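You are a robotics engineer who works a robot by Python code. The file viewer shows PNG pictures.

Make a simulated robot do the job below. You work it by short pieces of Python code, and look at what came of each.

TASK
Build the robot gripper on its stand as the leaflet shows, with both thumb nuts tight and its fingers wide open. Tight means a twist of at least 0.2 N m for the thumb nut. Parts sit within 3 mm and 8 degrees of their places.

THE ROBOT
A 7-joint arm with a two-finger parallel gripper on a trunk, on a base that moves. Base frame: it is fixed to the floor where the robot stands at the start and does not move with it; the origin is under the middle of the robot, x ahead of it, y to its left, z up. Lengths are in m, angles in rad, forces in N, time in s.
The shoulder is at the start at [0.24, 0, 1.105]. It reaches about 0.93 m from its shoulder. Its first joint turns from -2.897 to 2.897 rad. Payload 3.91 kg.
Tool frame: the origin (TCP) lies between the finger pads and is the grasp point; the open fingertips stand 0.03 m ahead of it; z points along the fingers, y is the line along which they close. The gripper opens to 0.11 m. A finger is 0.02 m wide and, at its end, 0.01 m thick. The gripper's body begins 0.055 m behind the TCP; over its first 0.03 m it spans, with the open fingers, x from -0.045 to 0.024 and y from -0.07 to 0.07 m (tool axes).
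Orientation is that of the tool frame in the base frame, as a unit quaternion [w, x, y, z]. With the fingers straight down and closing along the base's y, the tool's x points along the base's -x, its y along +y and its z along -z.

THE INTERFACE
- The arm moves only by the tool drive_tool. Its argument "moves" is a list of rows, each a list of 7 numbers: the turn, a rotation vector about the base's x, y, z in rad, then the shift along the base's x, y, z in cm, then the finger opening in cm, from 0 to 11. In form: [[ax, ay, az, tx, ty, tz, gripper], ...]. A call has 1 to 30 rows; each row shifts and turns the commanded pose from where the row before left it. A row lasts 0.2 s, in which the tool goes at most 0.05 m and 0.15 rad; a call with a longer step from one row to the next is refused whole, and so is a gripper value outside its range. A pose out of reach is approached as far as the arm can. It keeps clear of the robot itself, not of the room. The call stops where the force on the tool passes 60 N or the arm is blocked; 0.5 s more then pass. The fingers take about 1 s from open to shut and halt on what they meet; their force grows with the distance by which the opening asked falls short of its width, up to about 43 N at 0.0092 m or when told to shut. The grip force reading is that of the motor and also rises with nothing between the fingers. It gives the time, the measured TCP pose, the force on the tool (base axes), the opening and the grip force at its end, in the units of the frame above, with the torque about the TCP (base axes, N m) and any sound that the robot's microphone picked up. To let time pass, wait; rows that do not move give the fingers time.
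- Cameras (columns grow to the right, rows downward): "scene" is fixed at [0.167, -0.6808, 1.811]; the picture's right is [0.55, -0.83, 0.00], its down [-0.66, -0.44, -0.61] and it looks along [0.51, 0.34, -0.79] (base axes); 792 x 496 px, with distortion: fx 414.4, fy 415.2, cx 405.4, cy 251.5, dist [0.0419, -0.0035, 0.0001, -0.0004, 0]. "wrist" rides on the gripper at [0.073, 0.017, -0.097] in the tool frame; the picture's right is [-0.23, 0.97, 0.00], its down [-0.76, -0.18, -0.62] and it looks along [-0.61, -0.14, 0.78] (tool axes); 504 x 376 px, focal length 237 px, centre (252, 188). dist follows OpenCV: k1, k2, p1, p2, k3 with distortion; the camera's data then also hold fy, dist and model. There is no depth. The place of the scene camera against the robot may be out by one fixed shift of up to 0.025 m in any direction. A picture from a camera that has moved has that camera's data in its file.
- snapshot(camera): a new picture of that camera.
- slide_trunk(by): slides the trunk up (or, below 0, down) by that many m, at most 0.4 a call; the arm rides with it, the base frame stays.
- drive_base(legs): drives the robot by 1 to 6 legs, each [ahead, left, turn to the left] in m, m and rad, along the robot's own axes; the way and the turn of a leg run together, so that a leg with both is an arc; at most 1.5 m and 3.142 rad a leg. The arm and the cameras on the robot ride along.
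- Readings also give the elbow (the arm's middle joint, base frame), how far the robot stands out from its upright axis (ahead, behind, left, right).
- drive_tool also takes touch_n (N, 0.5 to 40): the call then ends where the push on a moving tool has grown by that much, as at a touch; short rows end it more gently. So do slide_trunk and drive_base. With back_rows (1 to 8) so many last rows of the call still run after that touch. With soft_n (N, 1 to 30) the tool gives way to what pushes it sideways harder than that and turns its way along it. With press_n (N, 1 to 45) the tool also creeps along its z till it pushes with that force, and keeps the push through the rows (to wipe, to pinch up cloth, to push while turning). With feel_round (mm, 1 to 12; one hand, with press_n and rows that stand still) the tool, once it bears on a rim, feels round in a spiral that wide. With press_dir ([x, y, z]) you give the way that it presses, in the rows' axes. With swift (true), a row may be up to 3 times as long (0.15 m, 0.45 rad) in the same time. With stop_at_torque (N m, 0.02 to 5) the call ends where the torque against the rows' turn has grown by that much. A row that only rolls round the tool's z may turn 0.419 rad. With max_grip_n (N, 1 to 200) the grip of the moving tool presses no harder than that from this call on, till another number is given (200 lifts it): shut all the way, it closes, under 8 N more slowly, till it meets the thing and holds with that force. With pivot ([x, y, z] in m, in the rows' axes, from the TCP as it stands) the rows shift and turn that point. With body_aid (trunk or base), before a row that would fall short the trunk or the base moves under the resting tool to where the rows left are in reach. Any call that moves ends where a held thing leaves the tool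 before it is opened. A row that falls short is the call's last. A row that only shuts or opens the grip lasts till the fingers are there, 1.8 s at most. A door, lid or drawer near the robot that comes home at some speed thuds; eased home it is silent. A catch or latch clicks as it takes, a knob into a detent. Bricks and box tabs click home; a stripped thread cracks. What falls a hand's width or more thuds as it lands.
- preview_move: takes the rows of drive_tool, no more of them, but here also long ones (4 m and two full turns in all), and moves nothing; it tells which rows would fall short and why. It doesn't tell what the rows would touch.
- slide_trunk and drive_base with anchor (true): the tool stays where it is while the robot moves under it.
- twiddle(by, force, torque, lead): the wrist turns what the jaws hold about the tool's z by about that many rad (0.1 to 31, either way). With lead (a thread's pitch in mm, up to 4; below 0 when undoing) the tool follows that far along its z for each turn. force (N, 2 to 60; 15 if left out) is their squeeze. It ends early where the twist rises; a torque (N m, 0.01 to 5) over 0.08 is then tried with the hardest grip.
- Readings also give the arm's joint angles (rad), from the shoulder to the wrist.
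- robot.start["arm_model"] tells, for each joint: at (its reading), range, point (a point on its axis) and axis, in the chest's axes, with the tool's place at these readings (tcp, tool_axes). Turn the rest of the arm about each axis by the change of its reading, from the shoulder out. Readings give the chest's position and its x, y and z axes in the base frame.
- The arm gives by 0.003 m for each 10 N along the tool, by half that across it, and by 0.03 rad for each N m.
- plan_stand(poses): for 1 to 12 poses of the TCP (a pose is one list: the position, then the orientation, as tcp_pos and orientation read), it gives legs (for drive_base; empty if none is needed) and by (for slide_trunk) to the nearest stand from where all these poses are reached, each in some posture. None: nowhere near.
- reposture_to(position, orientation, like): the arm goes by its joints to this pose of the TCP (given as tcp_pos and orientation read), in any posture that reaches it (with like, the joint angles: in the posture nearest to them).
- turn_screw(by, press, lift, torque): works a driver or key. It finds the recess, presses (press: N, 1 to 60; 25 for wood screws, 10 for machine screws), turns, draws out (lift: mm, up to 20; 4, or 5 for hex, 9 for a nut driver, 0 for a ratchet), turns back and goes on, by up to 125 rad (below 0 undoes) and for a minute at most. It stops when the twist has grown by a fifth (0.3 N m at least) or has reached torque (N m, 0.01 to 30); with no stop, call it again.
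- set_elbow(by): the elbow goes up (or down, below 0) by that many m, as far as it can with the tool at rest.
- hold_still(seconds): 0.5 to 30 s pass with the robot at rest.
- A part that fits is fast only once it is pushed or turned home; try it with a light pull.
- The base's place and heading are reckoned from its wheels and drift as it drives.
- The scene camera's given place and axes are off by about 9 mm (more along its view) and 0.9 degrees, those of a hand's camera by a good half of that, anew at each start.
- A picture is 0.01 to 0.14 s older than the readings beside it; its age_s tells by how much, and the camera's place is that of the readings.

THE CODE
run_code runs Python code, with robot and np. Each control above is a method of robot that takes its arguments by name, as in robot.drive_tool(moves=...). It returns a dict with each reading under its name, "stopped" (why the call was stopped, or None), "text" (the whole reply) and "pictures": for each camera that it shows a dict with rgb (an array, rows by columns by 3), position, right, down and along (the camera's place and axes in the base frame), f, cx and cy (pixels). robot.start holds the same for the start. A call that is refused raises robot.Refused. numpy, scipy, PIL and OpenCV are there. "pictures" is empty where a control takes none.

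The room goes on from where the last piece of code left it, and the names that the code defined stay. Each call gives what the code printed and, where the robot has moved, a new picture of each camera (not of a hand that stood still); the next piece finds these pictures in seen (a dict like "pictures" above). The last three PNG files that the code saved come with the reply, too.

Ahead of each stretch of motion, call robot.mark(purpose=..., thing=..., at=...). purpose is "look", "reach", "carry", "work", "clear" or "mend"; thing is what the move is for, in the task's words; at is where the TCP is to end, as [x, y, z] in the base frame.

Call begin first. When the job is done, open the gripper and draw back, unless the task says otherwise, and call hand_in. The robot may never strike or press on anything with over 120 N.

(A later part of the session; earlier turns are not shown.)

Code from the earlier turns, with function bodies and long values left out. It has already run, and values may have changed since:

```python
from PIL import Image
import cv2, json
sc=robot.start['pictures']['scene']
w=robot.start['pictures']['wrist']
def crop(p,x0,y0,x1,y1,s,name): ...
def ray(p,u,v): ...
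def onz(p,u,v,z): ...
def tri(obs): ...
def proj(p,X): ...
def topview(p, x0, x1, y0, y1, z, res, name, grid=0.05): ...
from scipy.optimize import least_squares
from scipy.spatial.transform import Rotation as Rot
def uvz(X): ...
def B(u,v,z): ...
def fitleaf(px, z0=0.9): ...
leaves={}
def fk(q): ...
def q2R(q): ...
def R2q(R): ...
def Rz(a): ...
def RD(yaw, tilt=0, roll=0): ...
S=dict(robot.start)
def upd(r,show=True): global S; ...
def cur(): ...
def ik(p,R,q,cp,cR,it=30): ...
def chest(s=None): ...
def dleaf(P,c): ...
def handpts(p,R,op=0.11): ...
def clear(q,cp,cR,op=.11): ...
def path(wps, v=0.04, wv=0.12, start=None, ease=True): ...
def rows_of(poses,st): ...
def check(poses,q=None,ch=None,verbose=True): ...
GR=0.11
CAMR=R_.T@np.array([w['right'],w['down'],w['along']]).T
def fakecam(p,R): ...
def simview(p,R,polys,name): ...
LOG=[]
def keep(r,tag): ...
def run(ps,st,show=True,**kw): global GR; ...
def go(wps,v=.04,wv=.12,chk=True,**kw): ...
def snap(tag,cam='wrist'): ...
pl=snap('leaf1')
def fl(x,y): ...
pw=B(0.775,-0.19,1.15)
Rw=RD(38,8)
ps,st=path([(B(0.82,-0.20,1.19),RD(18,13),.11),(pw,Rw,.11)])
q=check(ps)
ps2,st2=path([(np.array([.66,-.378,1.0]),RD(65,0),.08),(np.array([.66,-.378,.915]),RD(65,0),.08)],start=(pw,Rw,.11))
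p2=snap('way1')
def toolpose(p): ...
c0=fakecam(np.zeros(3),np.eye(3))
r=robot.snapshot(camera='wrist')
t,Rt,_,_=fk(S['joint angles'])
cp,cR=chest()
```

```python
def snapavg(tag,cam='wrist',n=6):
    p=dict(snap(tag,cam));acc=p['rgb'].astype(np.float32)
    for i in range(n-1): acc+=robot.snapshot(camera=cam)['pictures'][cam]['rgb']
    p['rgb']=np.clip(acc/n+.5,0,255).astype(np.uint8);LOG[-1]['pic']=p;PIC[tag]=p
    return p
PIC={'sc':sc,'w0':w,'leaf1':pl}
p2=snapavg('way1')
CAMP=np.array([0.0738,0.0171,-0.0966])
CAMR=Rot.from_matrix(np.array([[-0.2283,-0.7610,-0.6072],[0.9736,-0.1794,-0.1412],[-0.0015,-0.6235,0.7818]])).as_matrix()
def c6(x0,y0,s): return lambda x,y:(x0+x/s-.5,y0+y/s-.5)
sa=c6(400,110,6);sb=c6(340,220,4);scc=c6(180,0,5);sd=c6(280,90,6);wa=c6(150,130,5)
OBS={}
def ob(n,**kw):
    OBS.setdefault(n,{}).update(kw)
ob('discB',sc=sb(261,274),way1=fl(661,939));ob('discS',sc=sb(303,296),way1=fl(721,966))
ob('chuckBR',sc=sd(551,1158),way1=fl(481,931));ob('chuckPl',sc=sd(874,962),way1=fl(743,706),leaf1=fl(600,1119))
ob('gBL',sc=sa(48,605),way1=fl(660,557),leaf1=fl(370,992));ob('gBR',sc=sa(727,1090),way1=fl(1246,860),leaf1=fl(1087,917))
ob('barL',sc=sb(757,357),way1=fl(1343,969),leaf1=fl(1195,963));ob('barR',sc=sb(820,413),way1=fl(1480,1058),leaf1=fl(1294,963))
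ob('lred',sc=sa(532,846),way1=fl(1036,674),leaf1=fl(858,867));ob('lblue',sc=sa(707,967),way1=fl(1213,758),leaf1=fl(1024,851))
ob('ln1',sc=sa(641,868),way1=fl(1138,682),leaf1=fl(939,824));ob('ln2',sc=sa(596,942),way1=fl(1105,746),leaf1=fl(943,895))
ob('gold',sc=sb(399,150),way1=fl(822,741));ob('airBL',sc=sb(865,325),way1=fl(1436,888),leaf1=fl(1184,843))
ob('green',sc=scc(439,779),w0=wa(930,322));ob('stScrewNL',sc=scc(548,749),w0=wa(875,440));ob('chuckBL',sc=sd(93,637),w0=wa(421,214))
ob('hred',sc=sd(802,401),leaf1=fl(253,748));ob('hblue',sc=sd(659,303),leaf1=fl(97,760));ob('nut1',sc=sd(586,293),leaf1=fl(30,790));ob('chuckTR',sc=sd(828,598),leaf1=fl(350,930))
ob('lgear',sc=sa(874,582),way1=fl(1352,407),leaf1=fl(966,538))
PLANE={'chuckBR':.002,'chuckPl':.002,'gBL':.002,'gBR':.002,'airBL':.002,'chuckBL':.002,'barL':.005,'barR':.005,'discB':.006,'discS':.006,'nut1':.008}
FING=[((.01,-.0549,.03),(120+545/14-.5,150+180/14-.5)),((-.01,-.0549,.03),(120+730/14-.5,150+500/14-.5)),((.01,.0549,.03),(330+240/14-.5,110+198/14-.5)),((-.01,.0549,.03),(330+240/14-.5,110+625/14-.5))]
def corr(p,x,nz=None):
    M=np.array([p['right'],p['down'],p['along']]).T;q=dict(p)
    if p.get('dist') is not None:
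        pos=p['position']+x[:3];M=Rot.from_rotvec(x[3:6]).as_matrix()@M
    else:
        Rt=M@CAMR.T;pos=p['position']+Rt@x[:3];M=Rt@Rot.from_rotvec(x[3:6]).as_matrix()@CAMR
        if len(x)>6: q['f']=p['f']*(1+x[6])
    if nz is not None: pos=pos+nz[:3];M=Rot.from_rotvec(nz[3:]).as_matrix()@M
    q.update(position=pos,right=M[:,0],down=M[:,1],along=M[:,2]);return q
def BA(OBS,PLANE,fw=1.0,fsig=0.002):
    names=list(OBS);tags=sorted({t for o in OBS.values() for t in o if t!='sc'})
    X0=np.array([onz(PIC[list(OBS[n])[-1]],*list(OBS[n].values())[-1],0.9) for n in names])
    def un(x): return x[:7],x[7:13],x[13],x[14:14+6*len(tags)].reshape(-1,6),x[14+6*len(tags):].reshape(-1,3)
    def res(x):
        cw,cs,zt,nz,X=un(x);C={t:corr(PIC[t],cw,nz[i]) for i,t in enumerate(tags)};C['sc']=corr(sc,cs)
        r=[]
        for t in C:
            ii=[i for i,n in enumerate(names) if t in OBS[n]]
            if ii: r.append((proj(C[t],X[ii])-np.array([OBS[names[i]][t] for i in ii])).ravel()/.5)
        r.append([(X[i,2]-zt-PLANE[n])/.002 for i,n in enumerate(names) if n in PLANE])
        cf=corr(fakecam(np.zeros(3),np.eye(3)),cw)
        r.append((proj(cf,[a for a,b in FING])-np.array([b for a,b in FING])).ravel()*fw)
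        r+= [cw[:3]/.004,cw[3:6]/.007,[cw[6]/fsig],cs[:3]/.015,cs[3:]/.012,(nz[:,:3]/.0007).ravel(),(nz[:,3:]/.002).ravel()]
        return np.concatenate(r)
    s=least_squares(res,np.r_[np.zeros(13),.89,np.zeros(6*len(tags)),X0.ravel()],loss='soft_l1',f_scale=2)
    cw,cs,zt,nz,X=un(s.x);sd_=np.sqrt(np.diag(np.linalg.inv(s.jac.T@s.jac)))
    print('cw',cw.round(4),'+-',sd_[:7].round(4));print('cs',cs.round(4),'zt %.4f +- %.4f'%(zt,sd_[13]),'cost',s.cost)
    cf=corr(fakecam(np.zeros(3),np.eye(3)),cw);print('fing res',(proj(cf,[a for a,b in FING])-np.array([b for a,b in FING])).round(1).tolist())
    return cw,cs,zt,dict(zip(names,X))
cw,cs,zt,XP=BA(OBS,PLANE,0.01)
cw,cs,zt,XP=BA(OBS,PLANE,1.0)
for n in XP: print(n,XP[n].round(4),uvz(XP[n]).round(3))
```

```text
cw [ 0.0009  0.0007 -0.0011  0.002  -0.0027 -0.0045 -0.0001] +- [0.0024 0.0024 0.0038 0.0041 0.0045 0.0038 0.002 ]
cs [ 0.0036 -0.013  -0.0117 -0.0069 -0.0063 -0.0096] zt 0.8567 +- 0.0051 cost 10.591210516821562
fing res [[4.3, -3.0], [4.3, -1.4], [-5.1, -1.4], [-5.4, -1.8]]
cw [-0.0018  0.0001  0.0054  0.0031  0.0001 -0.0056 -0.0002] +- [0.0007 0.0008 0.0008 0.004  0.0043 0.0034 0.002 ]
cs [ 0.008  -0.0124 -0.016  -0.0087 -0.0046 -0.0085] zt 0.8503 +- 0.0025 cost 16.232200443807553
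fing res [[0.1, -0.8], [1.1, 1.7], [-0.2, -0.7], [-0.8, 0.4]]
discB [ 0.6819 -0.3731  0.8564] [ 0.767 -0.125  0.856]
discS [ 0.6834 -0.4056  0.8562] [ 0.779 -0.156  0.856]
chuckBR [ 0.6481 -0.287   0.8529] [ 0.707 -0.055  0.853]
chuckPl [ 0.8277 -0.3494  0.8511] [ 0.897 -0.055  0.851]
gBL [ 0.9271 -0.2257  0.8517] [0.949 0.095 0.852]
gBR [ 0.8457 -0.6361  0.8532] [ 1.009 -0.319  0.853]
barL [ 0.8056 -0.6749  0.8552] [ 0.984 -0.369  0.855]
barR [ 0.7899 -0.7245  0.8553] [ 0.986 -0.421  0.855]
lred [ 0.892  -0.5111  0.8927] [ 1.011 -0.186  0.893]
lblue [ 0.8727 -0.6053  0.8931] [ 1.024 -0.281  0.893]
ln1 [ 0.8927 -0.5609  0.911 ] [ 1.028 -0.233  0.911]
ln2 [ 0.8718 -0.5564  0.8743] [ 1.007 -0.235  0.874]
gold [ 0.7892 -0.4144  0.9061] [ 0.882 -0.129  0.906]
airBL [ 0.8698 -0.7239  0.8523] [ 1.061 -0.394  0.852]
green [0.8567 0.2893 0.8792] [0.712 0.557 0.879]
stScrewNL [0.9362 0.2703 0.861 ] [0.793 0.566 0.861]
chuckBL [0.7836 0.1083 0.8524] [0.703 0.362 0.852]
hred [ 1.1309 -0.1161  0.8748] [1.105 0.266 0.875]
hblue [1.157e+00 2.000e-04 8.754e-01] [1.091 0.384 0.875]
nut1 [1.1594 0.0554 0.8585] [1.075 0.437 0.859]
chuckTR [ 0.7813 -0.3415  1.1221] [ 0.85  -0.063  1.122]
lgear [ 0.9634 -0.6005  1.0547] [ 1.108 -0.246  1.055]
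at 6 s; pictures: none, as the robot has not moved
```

```python
ZT=0.853
sc0=sc;scC=corr(sc0,cs)
sc=scC
for n,px in dict(chuck=[(295,196),(371.4,282.5),(418,189),(323,107)],grip=[(407.5,210.3),(520.7,291.2),(583.7,192.8),(446.7,117.3)],arm=[(303,87),(363,138),(394,55),(325,8)]).items():
    c,q,e=fitleaf(px,ZT);leaves[n]=c
    print(n,q.round(3),e);print(np.array([uvz(x) for x in c]).round(3))
sc=sc0
leaves['air']=np.array([B(1.06,-.394,ZT),B(1.09,-.81,ZT),B(1.24,-.80,1.115),B(1.21,-.384,1.115)])
pd=(XP['discB']+XP['discS'])/2
ph=np.array([pd[0],pd[1]-0.003,0.955])
ps,st=path([(np.array([.675,-.41,1.04]),RD(58,2),.09),(ph,RD(65),.08)])
q=check(ps)
ps2,st2=path([(np.array([pd[0],pd[1],ZT+.032]),RD(65),.08)],start=(ph,RD(65),.08));check(ps2,q)
```

```text
chuck [ 0.781  0.107 -0.321  0.417  0.298  0.53 ] 0.32642785870268654
[[ 0.701  0.361  0.853]
 [ 0.708 -0.056  0.853]
 [ 0.859 -0.053  1.11 ]
 [ 0.852  0.363  1.11 ]]
grip [ 0.927 -0.224 -0.194  0.42   0.299  0.531] 0.01538484017412145
[[ 0.949  0.097  0.853]
 [ 1.01  -0.319  0.853]
 [ 1.159 -0.297  1.111]
 [ 1.099  0.118  1.111]]
arm [ 1.267  0.498 -0.319  0.417  0.295  0.523] 0.2564545304100534
[[1.03  0.891 0.853]
 [1.038 0.474 0.853]
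 [1.185 0.477 1.109]
 [1.177 0.894 1.109]]
7 rows; clear {'upper': (0.203, 'chuck'), 'fore': (0.07, 'chuck'), 'wrist': (0.053, 'chuck'), 'hand': (0.048, 'chuck')} ikerr 0.0000 lim 0.15 q [0.02 1.73 1.62 1.41 1.4  1.55 0.59] elbow uv [0.57 0.16 1.16]
3 rows; clear {'upper': (0.183, 'chuck'), 'fore': (0.04, 'chuck'), 'wrist': (0.038, 'chuck'), 'hand': (0.041, 'chuck')} ikerr 0.0000 lim 0.45 q [0.01 1.64 1.69 1.43 1.48 1.46 0.58] elbow uv [0.58 0.16 1.13]
at 6 s; pictures: none, as the robot has not moved
```

```python
robot.mark(purpose='reach',thing='blue disc',at=[float(pd[0]),float(pd[1]),ZT+.032])
r=run(ps,st)
p3=snapavg('way2')
def big(p,name='a.png',s=3,box=(0,0,504,260)):
    crop(p,*box,s,name)
big(p3)
print(proj(corr(p3,cw),[XP['discB'],XP['discS'],XP['chuckBR'],XP['chuckPl'],XP['gold']]))
```

```text
tcp [ 0.6826 -0.3883  0.9548] uv [ 0.7728 -0.1395  0.9548] F [0.3, -0.3, -0.3] M [0.01, 0.02, 0.01] w 0.0848 gf 0.1 stop None t 8.6
[[260.97641704 127.31163177]
 [234.91054171  97.72512663]
 [339.84587264 170.46688109]
 [171.61092816 213.55980798]
 [120.39410199 195.16406737]]
at 9 s; pictures: scene, wrist, a.png
```

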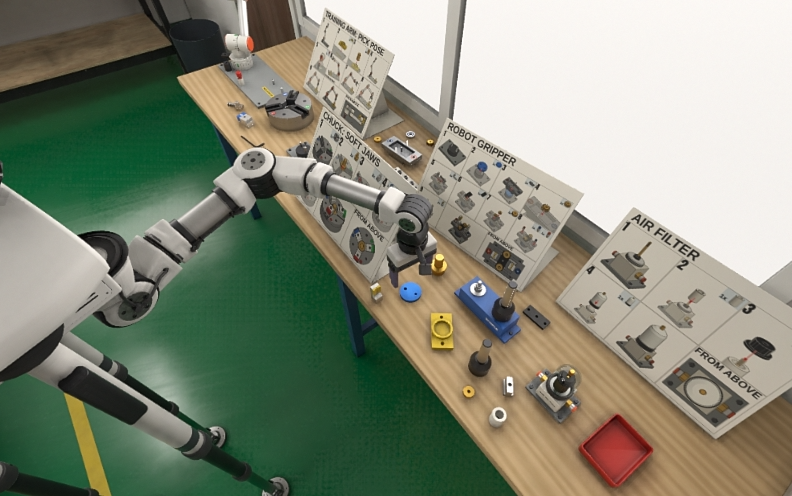

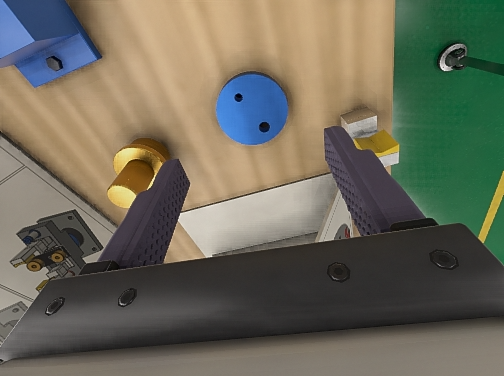

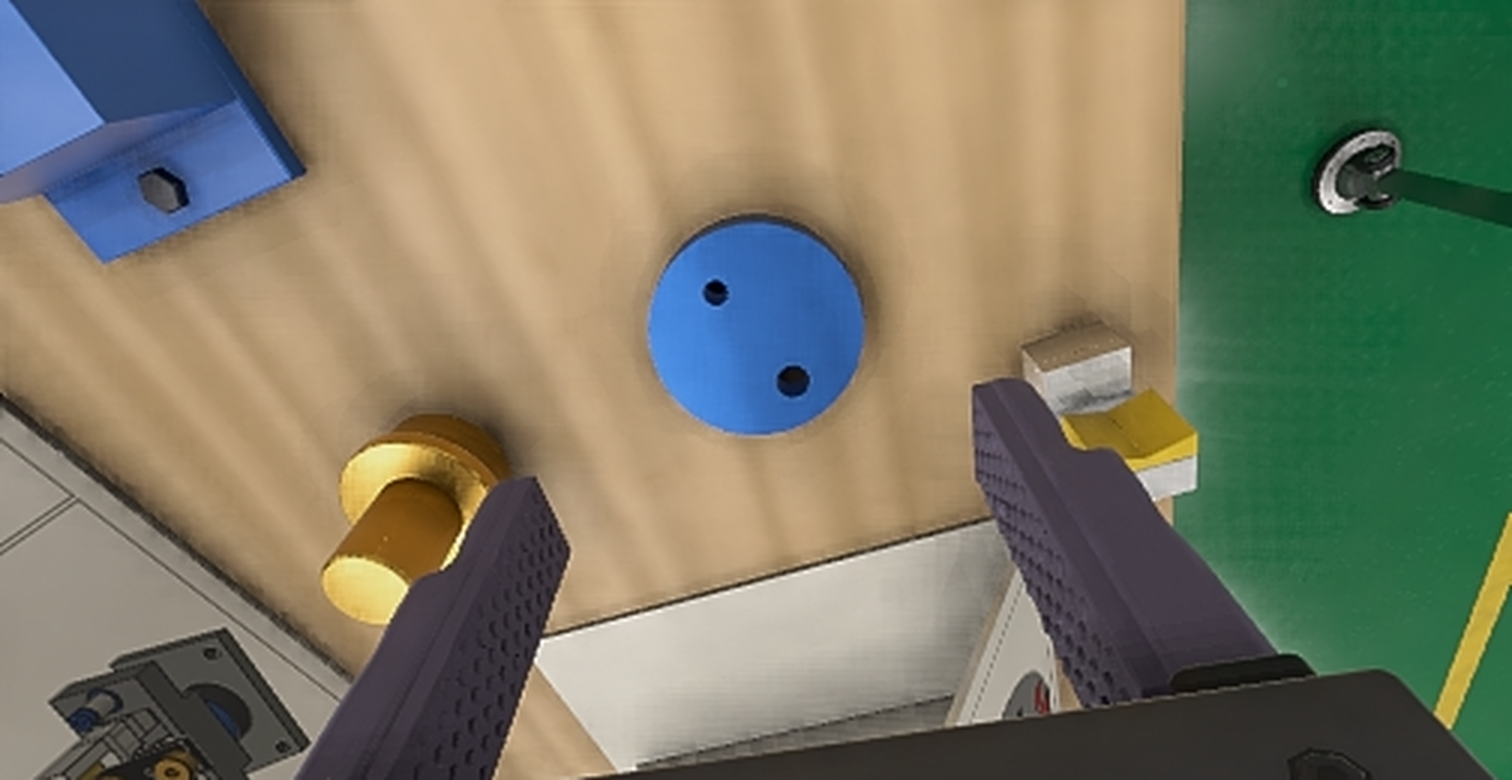

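```python
def blob(p,u,v,r,dark=True,ch=None):
    im=p['rgb'].astype(float);g=im.mean(2) if ch is None else ch(im)
    for _ in range(3):
        yy,xx=np.mgrid[int(v-r-2):int(v+r+3),int(u-r-2):int(u+r+3)]
        d=np.hypot(xx-u,yy-v);a=g[yy,xx]*(1 if dark else -1)
        bg=np.median(a[(d>r)&(d<=r+1.5)]);fg=np.percentile(a[d<=r],10)
        wt=np.clip(((bg-a)/(bg-fg)-.2)/.5,0,1)*(d<=r)
        u,v=(wt*xx).sum()/wt.sum(),(wt*yy).sum()/wt.sum()
    return float(u),float(v)
b3=c6(0,0,3)
bl=lambda im:im[...,2]
ob('discB',way2=blob(p3,*b3(793,382),8,ch=bl),way1=blob(p2,*fl(661,939),5,ch=bl));ob('discS',way2=blob(p3,*b3(715,293),7,ch=bl),way1=blob(p2,*fl(721,966),4,ch=bl))
ob('hex',way2=b3(160,192),way1=fl(969,880));ob('blc',way2=b3(104,263),way1=fl(990,837));ob('gold',way2=b3(364,590))
ob('f1c',way2=b3(1131,348),way1=fl(486,1064));ob('f1y',way2=b3(1197,435),way1=fl(448,1017))
print(OBS['discB'],OBS['discS'])
cw,cs,zt,XP=BA(OBS,PLANE,0.01)
for n in ['discB','discS']: print(n,XP[n].round(4))
cw,cs,zt,XP=BA(OBS,PLANE,0.5)
for n in ['discB','discS','f1c','f1y']: print(n,XP[n].round(4))
def edgepts(p,mask):
    cs_,_=cv2.findContours(mask.astype(np.uint8),cv2.RETR_EXTERNAL,cv2.CHAIN_APPROX_NONE);return max(cs_,key=len)[:,0,:]
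im=cv2.resize(p3['rgb'],None,fx=4,fy=4,interpolation=cv2.INTER_CUBIC).astype(int)
m=(im[...,2]>150)&(im[...,2]-im[...,0]>50);m[:,:800]=0
E=(edgepts(p3,m)+.5)/4-.5
C3=corr(p3,cw);P=np.array([onz(C3,*e,XP['discB'][2]) for e in E[::5]])
def circ(P):
    A=np.c_[2*P[:,:2],np.ones(len(P))];s=np.linalg.lstsq(A,(P[:,:2]**2).sum(1),rcond=None)[0];return s[:2],np.sqrt(s[2]+s[0]**2+s[1]**2)
print(circ(P),np.linalg.norm(XP['discB']-XP['discS']))
```

```text
{'sc': (404.75, 288.0), 'way1': (283.0033229491173, 62.27808930425751), 'way2': (263.9232509164651, 126.60619296466733)} {'sc': (415.25, 293.5), 'way1': (263.22893434881684, 53.348591579804705), 'way2': (238.13500366430088, 97.16849389857019)}
cw [ 0.0005 -0.0006 -0.0017  0.0005 -0.002  -0.0049 -0.    ] +- [0.0019 0.0019 0.0039 0.0038 0.0043 0.0037 0.0019]
cs [ 0.0048 -0.015  -0.0124 -0.0057 -0.0062 -0.0085] zt 0.8576 +- 0.0050 cost 25.144025700278927
fing res [[5.7, -4.1], [5.7, -2.4], [-3.5, -2.7], [-3.9, -3.0]]
discB [ 0.6789 -0.374   0.8639]
discS [ 0.6805 -0.4062  0.8635]
cw [-0.0012 -0.0004  0.0037 -0.      0.0023 -0.0057 -0.0003] +- [0.0011 0.0009 0.0013 0.0035 0.0037 0.0036 0.0019]
cs [ 0.0073 -0.0142 -0.0157 -0.0067 -0.0039 -0.0075] zt 0.8514 +- 0.0025 cost 28.946095803602073
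fing res [[1.8, -0.7], [2.4, 1.6], [-0.9, -0.3], [-1.5, 0.3]]
discB [ 0.6795 -0.3731  0.8578]
discS [ 0.6811 -0.4054  0.8574]
f1c [ 0.6025 -0.3325  0.8713]
f1y [ 0.6046 -0.3238  0.9044]
(array([ 0.68005394, -0.38963161]), np.float64(0.028794363108275378)) 0.032300377931637106
at 9 s; pictures: none, as the robot has not moved
```

```python
def camtcp(p):
    R=toolpose(p);return p['position']-R@CAMP,R
for L in LOG:
    if L['cam']=='wrist':
        t,R=camtcp(L['pic']);print(L['tag'],(t-L['tcp']).round(4),Rot.from_matrix(R@L['R'].T).as_rotvec().round(4))
t,Rt,_,_=fk(S['joint angles']);cp,cR=chest();print('fk-read',(cR@t+cp-S['tcp_pos']).round(4))
def step(d,n=1,g=None,rot=(0,0,0),show=True,**kw):
    global GR
    if g is not None: GR=g
    rows=[[float(a) for a in np.r_[np.array(rot)/n,np.array(d)*100/n,GR*100]]]*n
    return upd(robot.drive_tool(moves=rows,**kw),show)
def grip(g,**kw): return step([0,0,0],1,g,**kw)
pg=np.array([0.6800,-0.3895,0.897])
r=go([(pg,RD(65),.076)],v=.03)
p4=snapavg('way3');big(p4)
print(proj(corr(p4,cw),[XP['discB'],XP['discS']]))
```

```text
start [-0.0002 -0.0006 -0.0001] [-0.0005  0.0005  0.0008]
leaf1 [-0.0007  0.0008  0.0003] [ 0.0008 -0.0001 -0.0022]
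way1 [-0.0009  0.0015  0.    ] [ 0.0004 -0.0002  0.0016]
way1 [-0.0009  0.0015  0.    ] [ 0.0004 -0.0002  0.0016]
way2 [-0.0011  0.0005  0.0005] [-0.0009 -0.0008  0.0016]
fk-read [-0.001  -0.0008 -0.0003]
3 rows; clear {'upper': (0.187, 'chuck'), 'fore': (0.047, 'chuck'), 'wrist': (0.041, 'chuck'), 'hand': (0.042, 'chuck')} ikerr 0.0000 lim 0.45 q [0.01 1.66 1.68 1.44 1.47 1.47 0.57] elbow uv [0.58 0.16 1.13]
tcp [ 0.6787 -0.3917  0.8977] uv [ 0.7703 -0.144   0.8977] F [-0.5, 0.2, 0.2] M [0.02, 0.0, 0.02] w 0.0753 gf 0.0 stop None t 9.6
[[266.05182372 168.69138949]
 [232.96922124 134.84587004]]
at 10 s; pictures: scene, wrist, a.png
```

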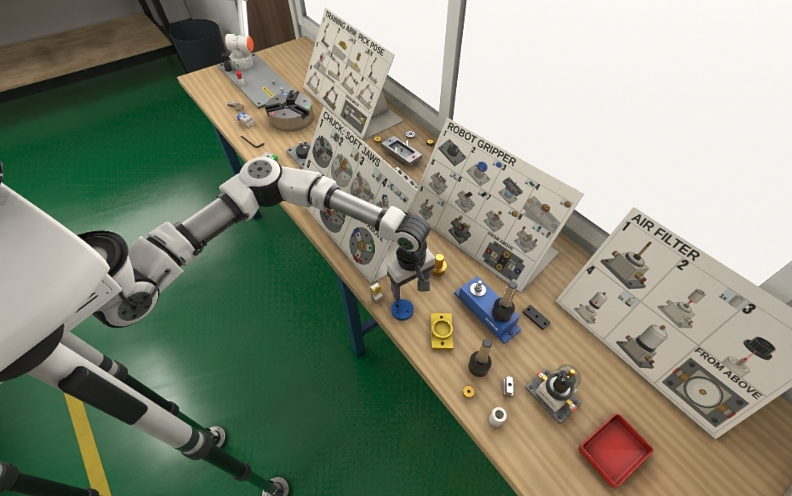

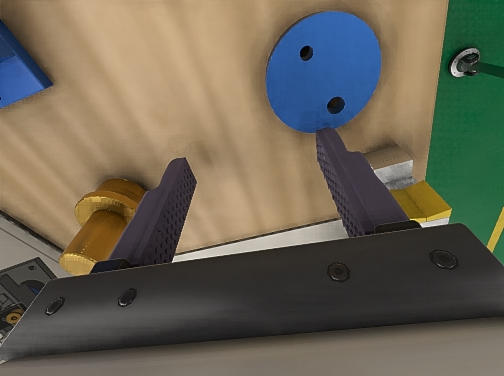

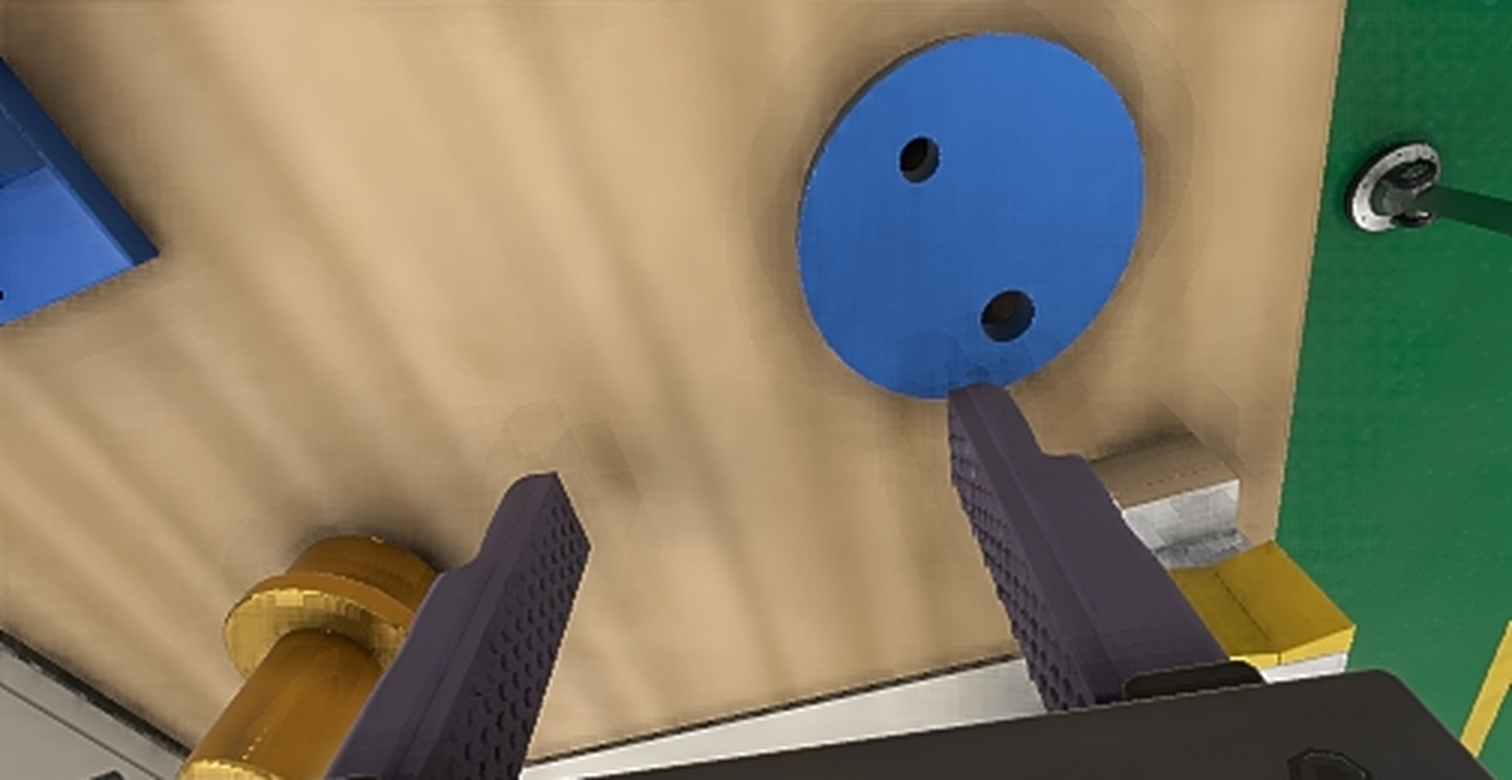

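```python
print(r['text'])
s2=snapavg('sc2','scene')
d=np.abs(s2['rgb'].astype(int)-sc0['rgb']).max(2)
Image.fromarray(np.clip(d*3,0,255).astype(np.uint8)).resize((1584,992)).save('b.png')
crop(s2,340,220,560,420,6,'c.png')
hB=blob(p4,*b3(1007,315),11,ch=bl);hS=blob(p4,*b3(919,160),10,ch=bl)
C4=corr(p4,cw)
for z in(.857,.86,.863):
    a,b=onz(C4,*hB,z),onz(C4,*hS,z);print(z,a.round(4),b.round(4),np.linalg.norm(a-b),np.degrees(np.arctan2(*(b-a)[1::-1])))
p4b=snapavg('way3b');print(blob(p4b,*hB,11,ch=bl),hB)
```

```text
clock: 9.6
tcp_pos: [0.6787, -0.3917, 0.8977]
orientation: [-0.001, -0.538, 0.843, -0.001]
wrist_force: [-0.5, 0.2, 0.2]
moment: [0.02, 0.0, 0.02]
grip_width: 0.0753
grip_force: 0.0
joint angles: [0.012, 1.662, 1.682, 1.44, 1.464, 1.471, 0.564]
elbow: [0.5991, -0.0396, 1.1343]
joints allow a turn about the tool's z of: [2.443, -3.84]
trunk travel left (down, up): [-0.62, 0.063]
robot x, y, heading: [0.0004, -0.0014, 0.002]
stands out: [0.74, 0.34, 0.34, 0.476]
chest position: [0.1394, -0.0004, 1.1054]
chest axes: [[1.0, 0.0, 0.0], [0.0, 1.0, 0.0001], [0.0, -0.0001, 1.0]]
0.857 [ 0.6237 -0.3836  0.857 ] [ 0.6238 -0.4165  0.857 ] 0.03281922900176586 -89.76289154434295
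0.86 [ 0.6239 -0.3851  0.86  ] [ 0.624  -0.4172  0.86  ] 0.03208217373009887 -89.76289154434288
0.863 [ 0.6241 -0.3866  0.863 ] [ 0.6242 -0.4179  0.863 ] 0.03134511845843188 -89.76289154434299
(335.3598854999506, 104.93944329286349) (335.3605199868, 104.93734888397243)
at 10 s; pictures: b.png, c.png
```

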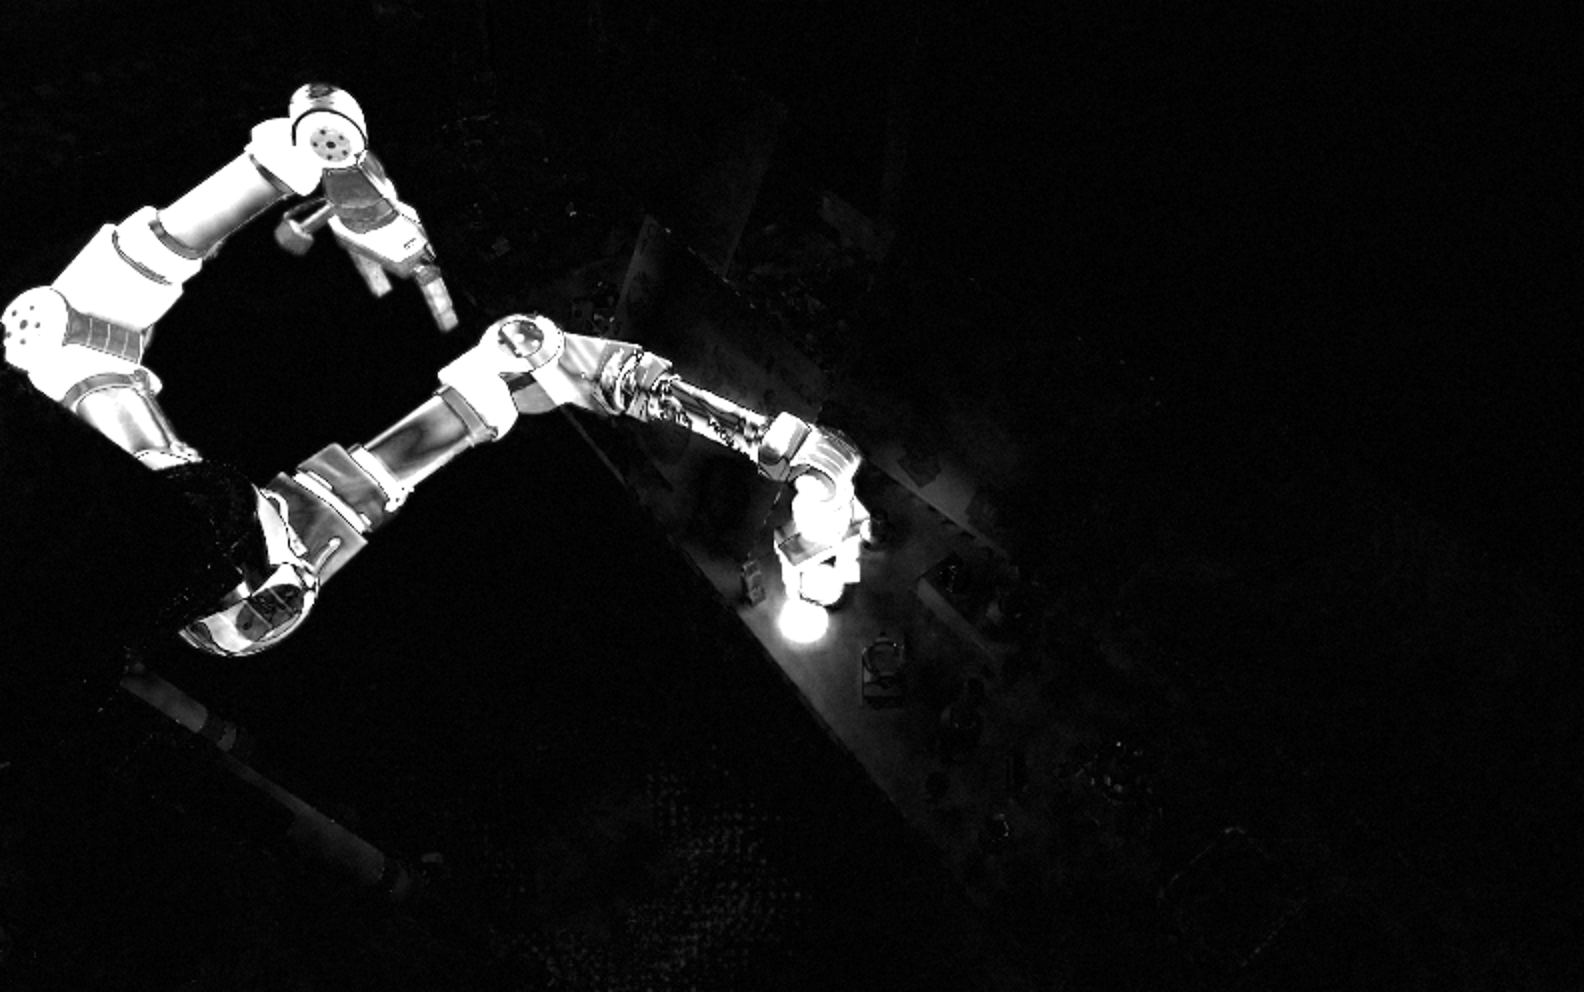

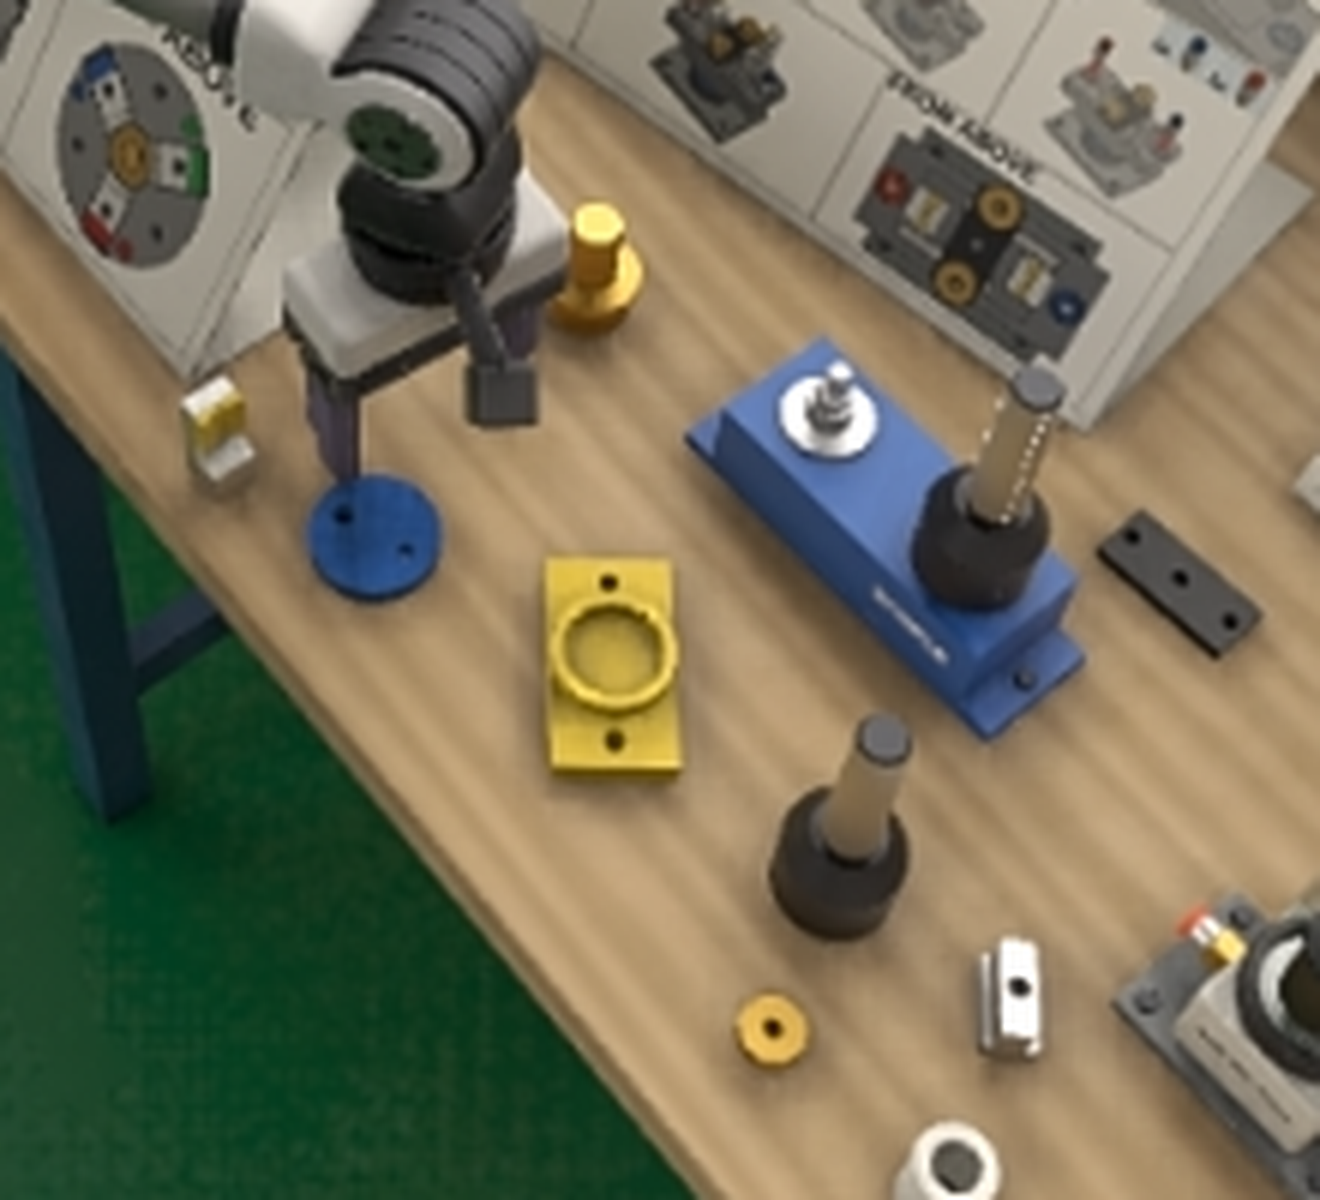

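```python
pg=np.array([0.6242,-0.4020,0.897])
robot.mark(purpose='reach',thing='blue disc',at=[.6242,-.402,.886])
r=go([(np.array([.665,-.394,.910]),RD(65),.076),(np.array([.632,-.401,.910]),RD(65),.076),(pg,RD(65),.076)],v=.025)
p5=snapavg('way4');big(p5)
C5=corr(p5,cw)
print(proj(C5,[onz(C4,*hB,.8625),onz(C4,*hS,.8625)]))
```

```text
4 rows; clear {'upper': (0.189, 'chuck'), 'fore': (0.059, 'chuck'), 'wrist': (0.049, 'chuck'), 'hand': (0.048, 'chuck')} ikerr 0.0000 lim 0.48 q [0.02 1.67 1.68 1.58 1.47 1.46 0.41] elbow uv [0.58 0.16 1.14]
tcp [ 0.6255 -0.4021  0.8971] uv [ 0.7235 -0.1715  0.8971] F [-0.6, 0.8, 0.1] M [0.0, -0.01, -0.01] w 0.0753 gf 0.0 stop None t 10.9
[[266.6687603  169.42419364]
 [235.10949621 134.08106567]]
at 11 s; pictures: scene, wrist, a.png
```

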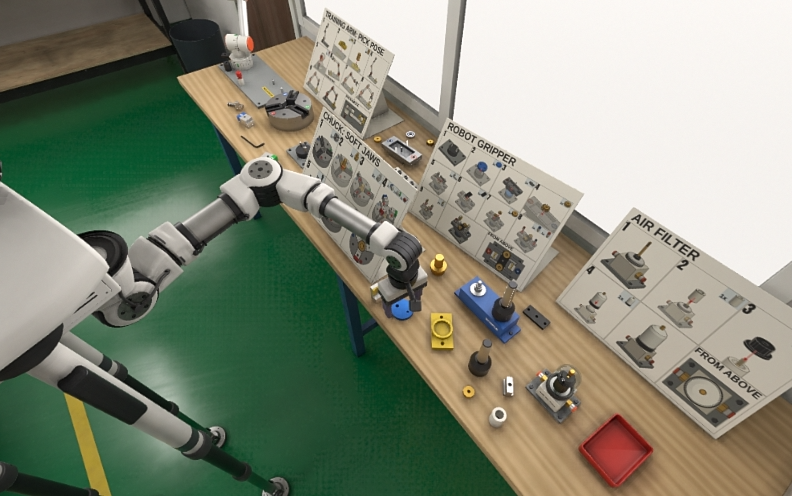

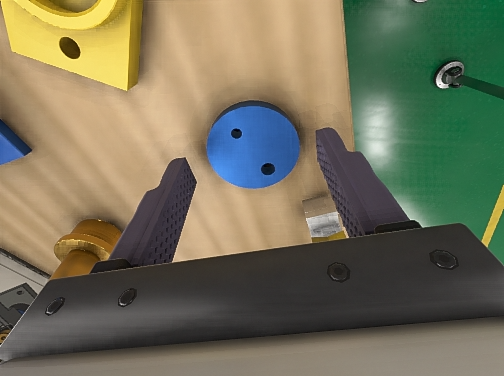

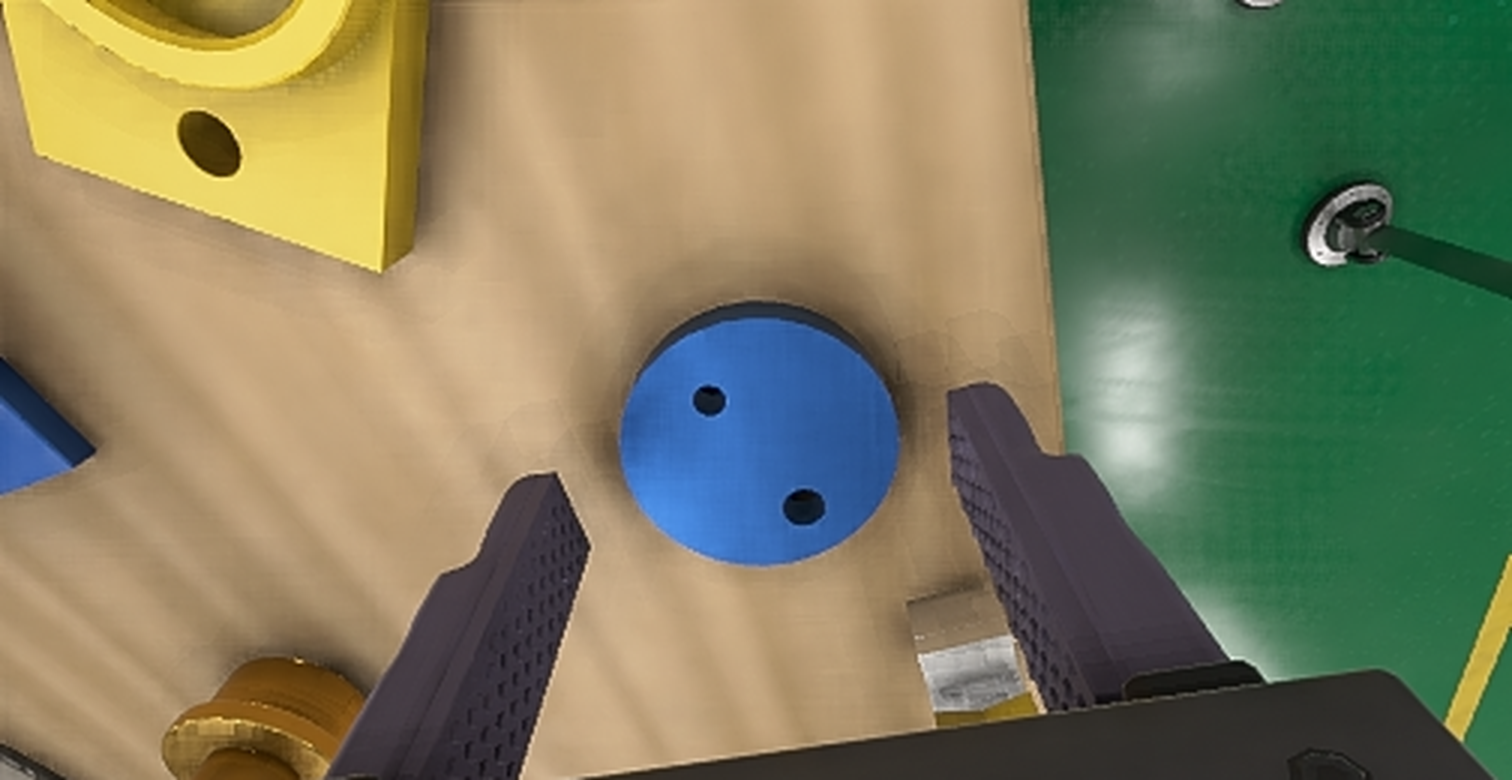

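```python
ob('d2B',way3=hB,way4=blob(p5,*b3(803,507),9,ch=bl));ob('d2S',way3=hS,way4=blob(p5,*b3(709,400),8,ch=bl))
rows=[[0,0,0,0,0,-.3,7.6]]*2+[[0,0,0,0,0,-.12,7.6]]*14
r=upd(robot.drive_tool(moves=rows,touch_n=2.5));print(r['text'])
```

```text
tcp [ 0.6252 -0.4016  0.879 ] uv [ 0.7231 -0.1711  0.879 ] F [-0.2, -0.7, 0.7] M [0.03, 0.0, 0.0] w 0.0752 gf 0.1 stop stopped in row 13: the force on the tool changed by as much as was asked; the commanded pose now lies on the row's line, as far along as the tool got t 14.1
clock: 14.1
tcp_pos: [0.6252, -0.4016, 0.879]
orientation: [-0.001, -0.538, 0.843, -0.001]
wrist_force: [-0.2, -0.7, 0.7]
moment: [0.03, 0.0, 0.0]
grip_width: 0.0752
grip_force: 0.1
joint angles: [0.021, 1.637, 1.691, 1.58, 1.504, 1.449, 0.414]
elbow: [0.5983, -0.0434, 1.1245]
joints allow a turn about the tool's z of: [2.443, -3.665]
trunk travel left (down, up): [-0.621, 0.061]
robot x, y, heading: [0.0004, -0.0014, 0.002]
stands out: [0.686, 0.34, 0.34, 0.486]
chest position: [0.1403, 0.0002, 1.1062]
chest axes: [[1.0, 0.0, 0.0], [0.0, 1.0, 0.0], [0.0, 0.0, 1.0]]
stopped in row 13: the force on the tool changed by as much as was asked; the commanded pose now lies on the row's line, as far along as the tool got
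at 14 s; pictures: scene, wrist
```

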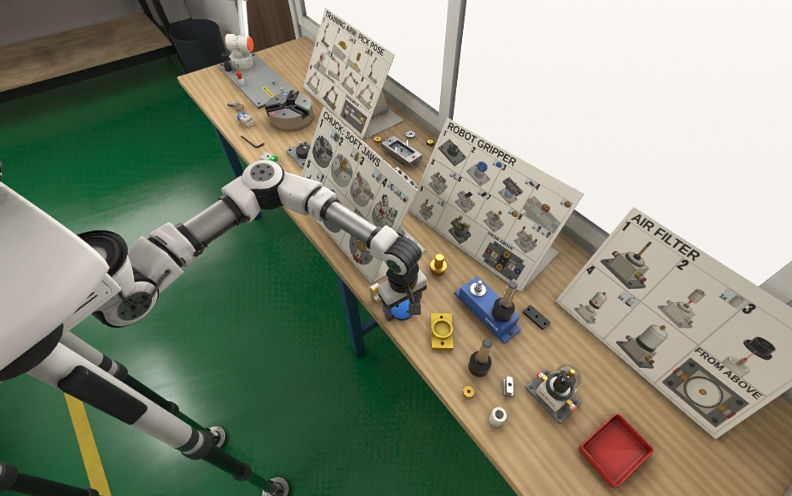

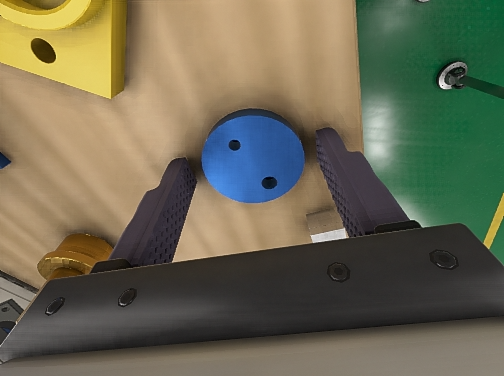

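```python
p6=snapavg('way5')
ob('d2B',way5=blob(p6,269,183,9,ch=bl));ob('d2S',way5=blob(p6,235,145,8,ch=bl))
robot.mark(purpose='reach',thing='blue disc',at=[.6252,-.4016,.880])
r=upd(robot.drive_tool(moves=[[0,0,0,0,0,.1,7.0],[0,0,0,0,0,0,4.0]]));GR=.04
p7=snapavg('discheld');big(p7,'a.png',6,(150,80,360,230));big(p6,'b.png',6,(150,80,360,230))
```

```text
tcp [ 0.626  -0.4023  0.8822] uv [ 0.7241 -0.1715  0.8822] F [-0.1, -0.5, 0.0] M [0.02, 0.06, 0.01] w 0.0569 gf 43.0 stop None t 14.9
at 15 s; pictures: scene, wrist, a.png, b.png
```

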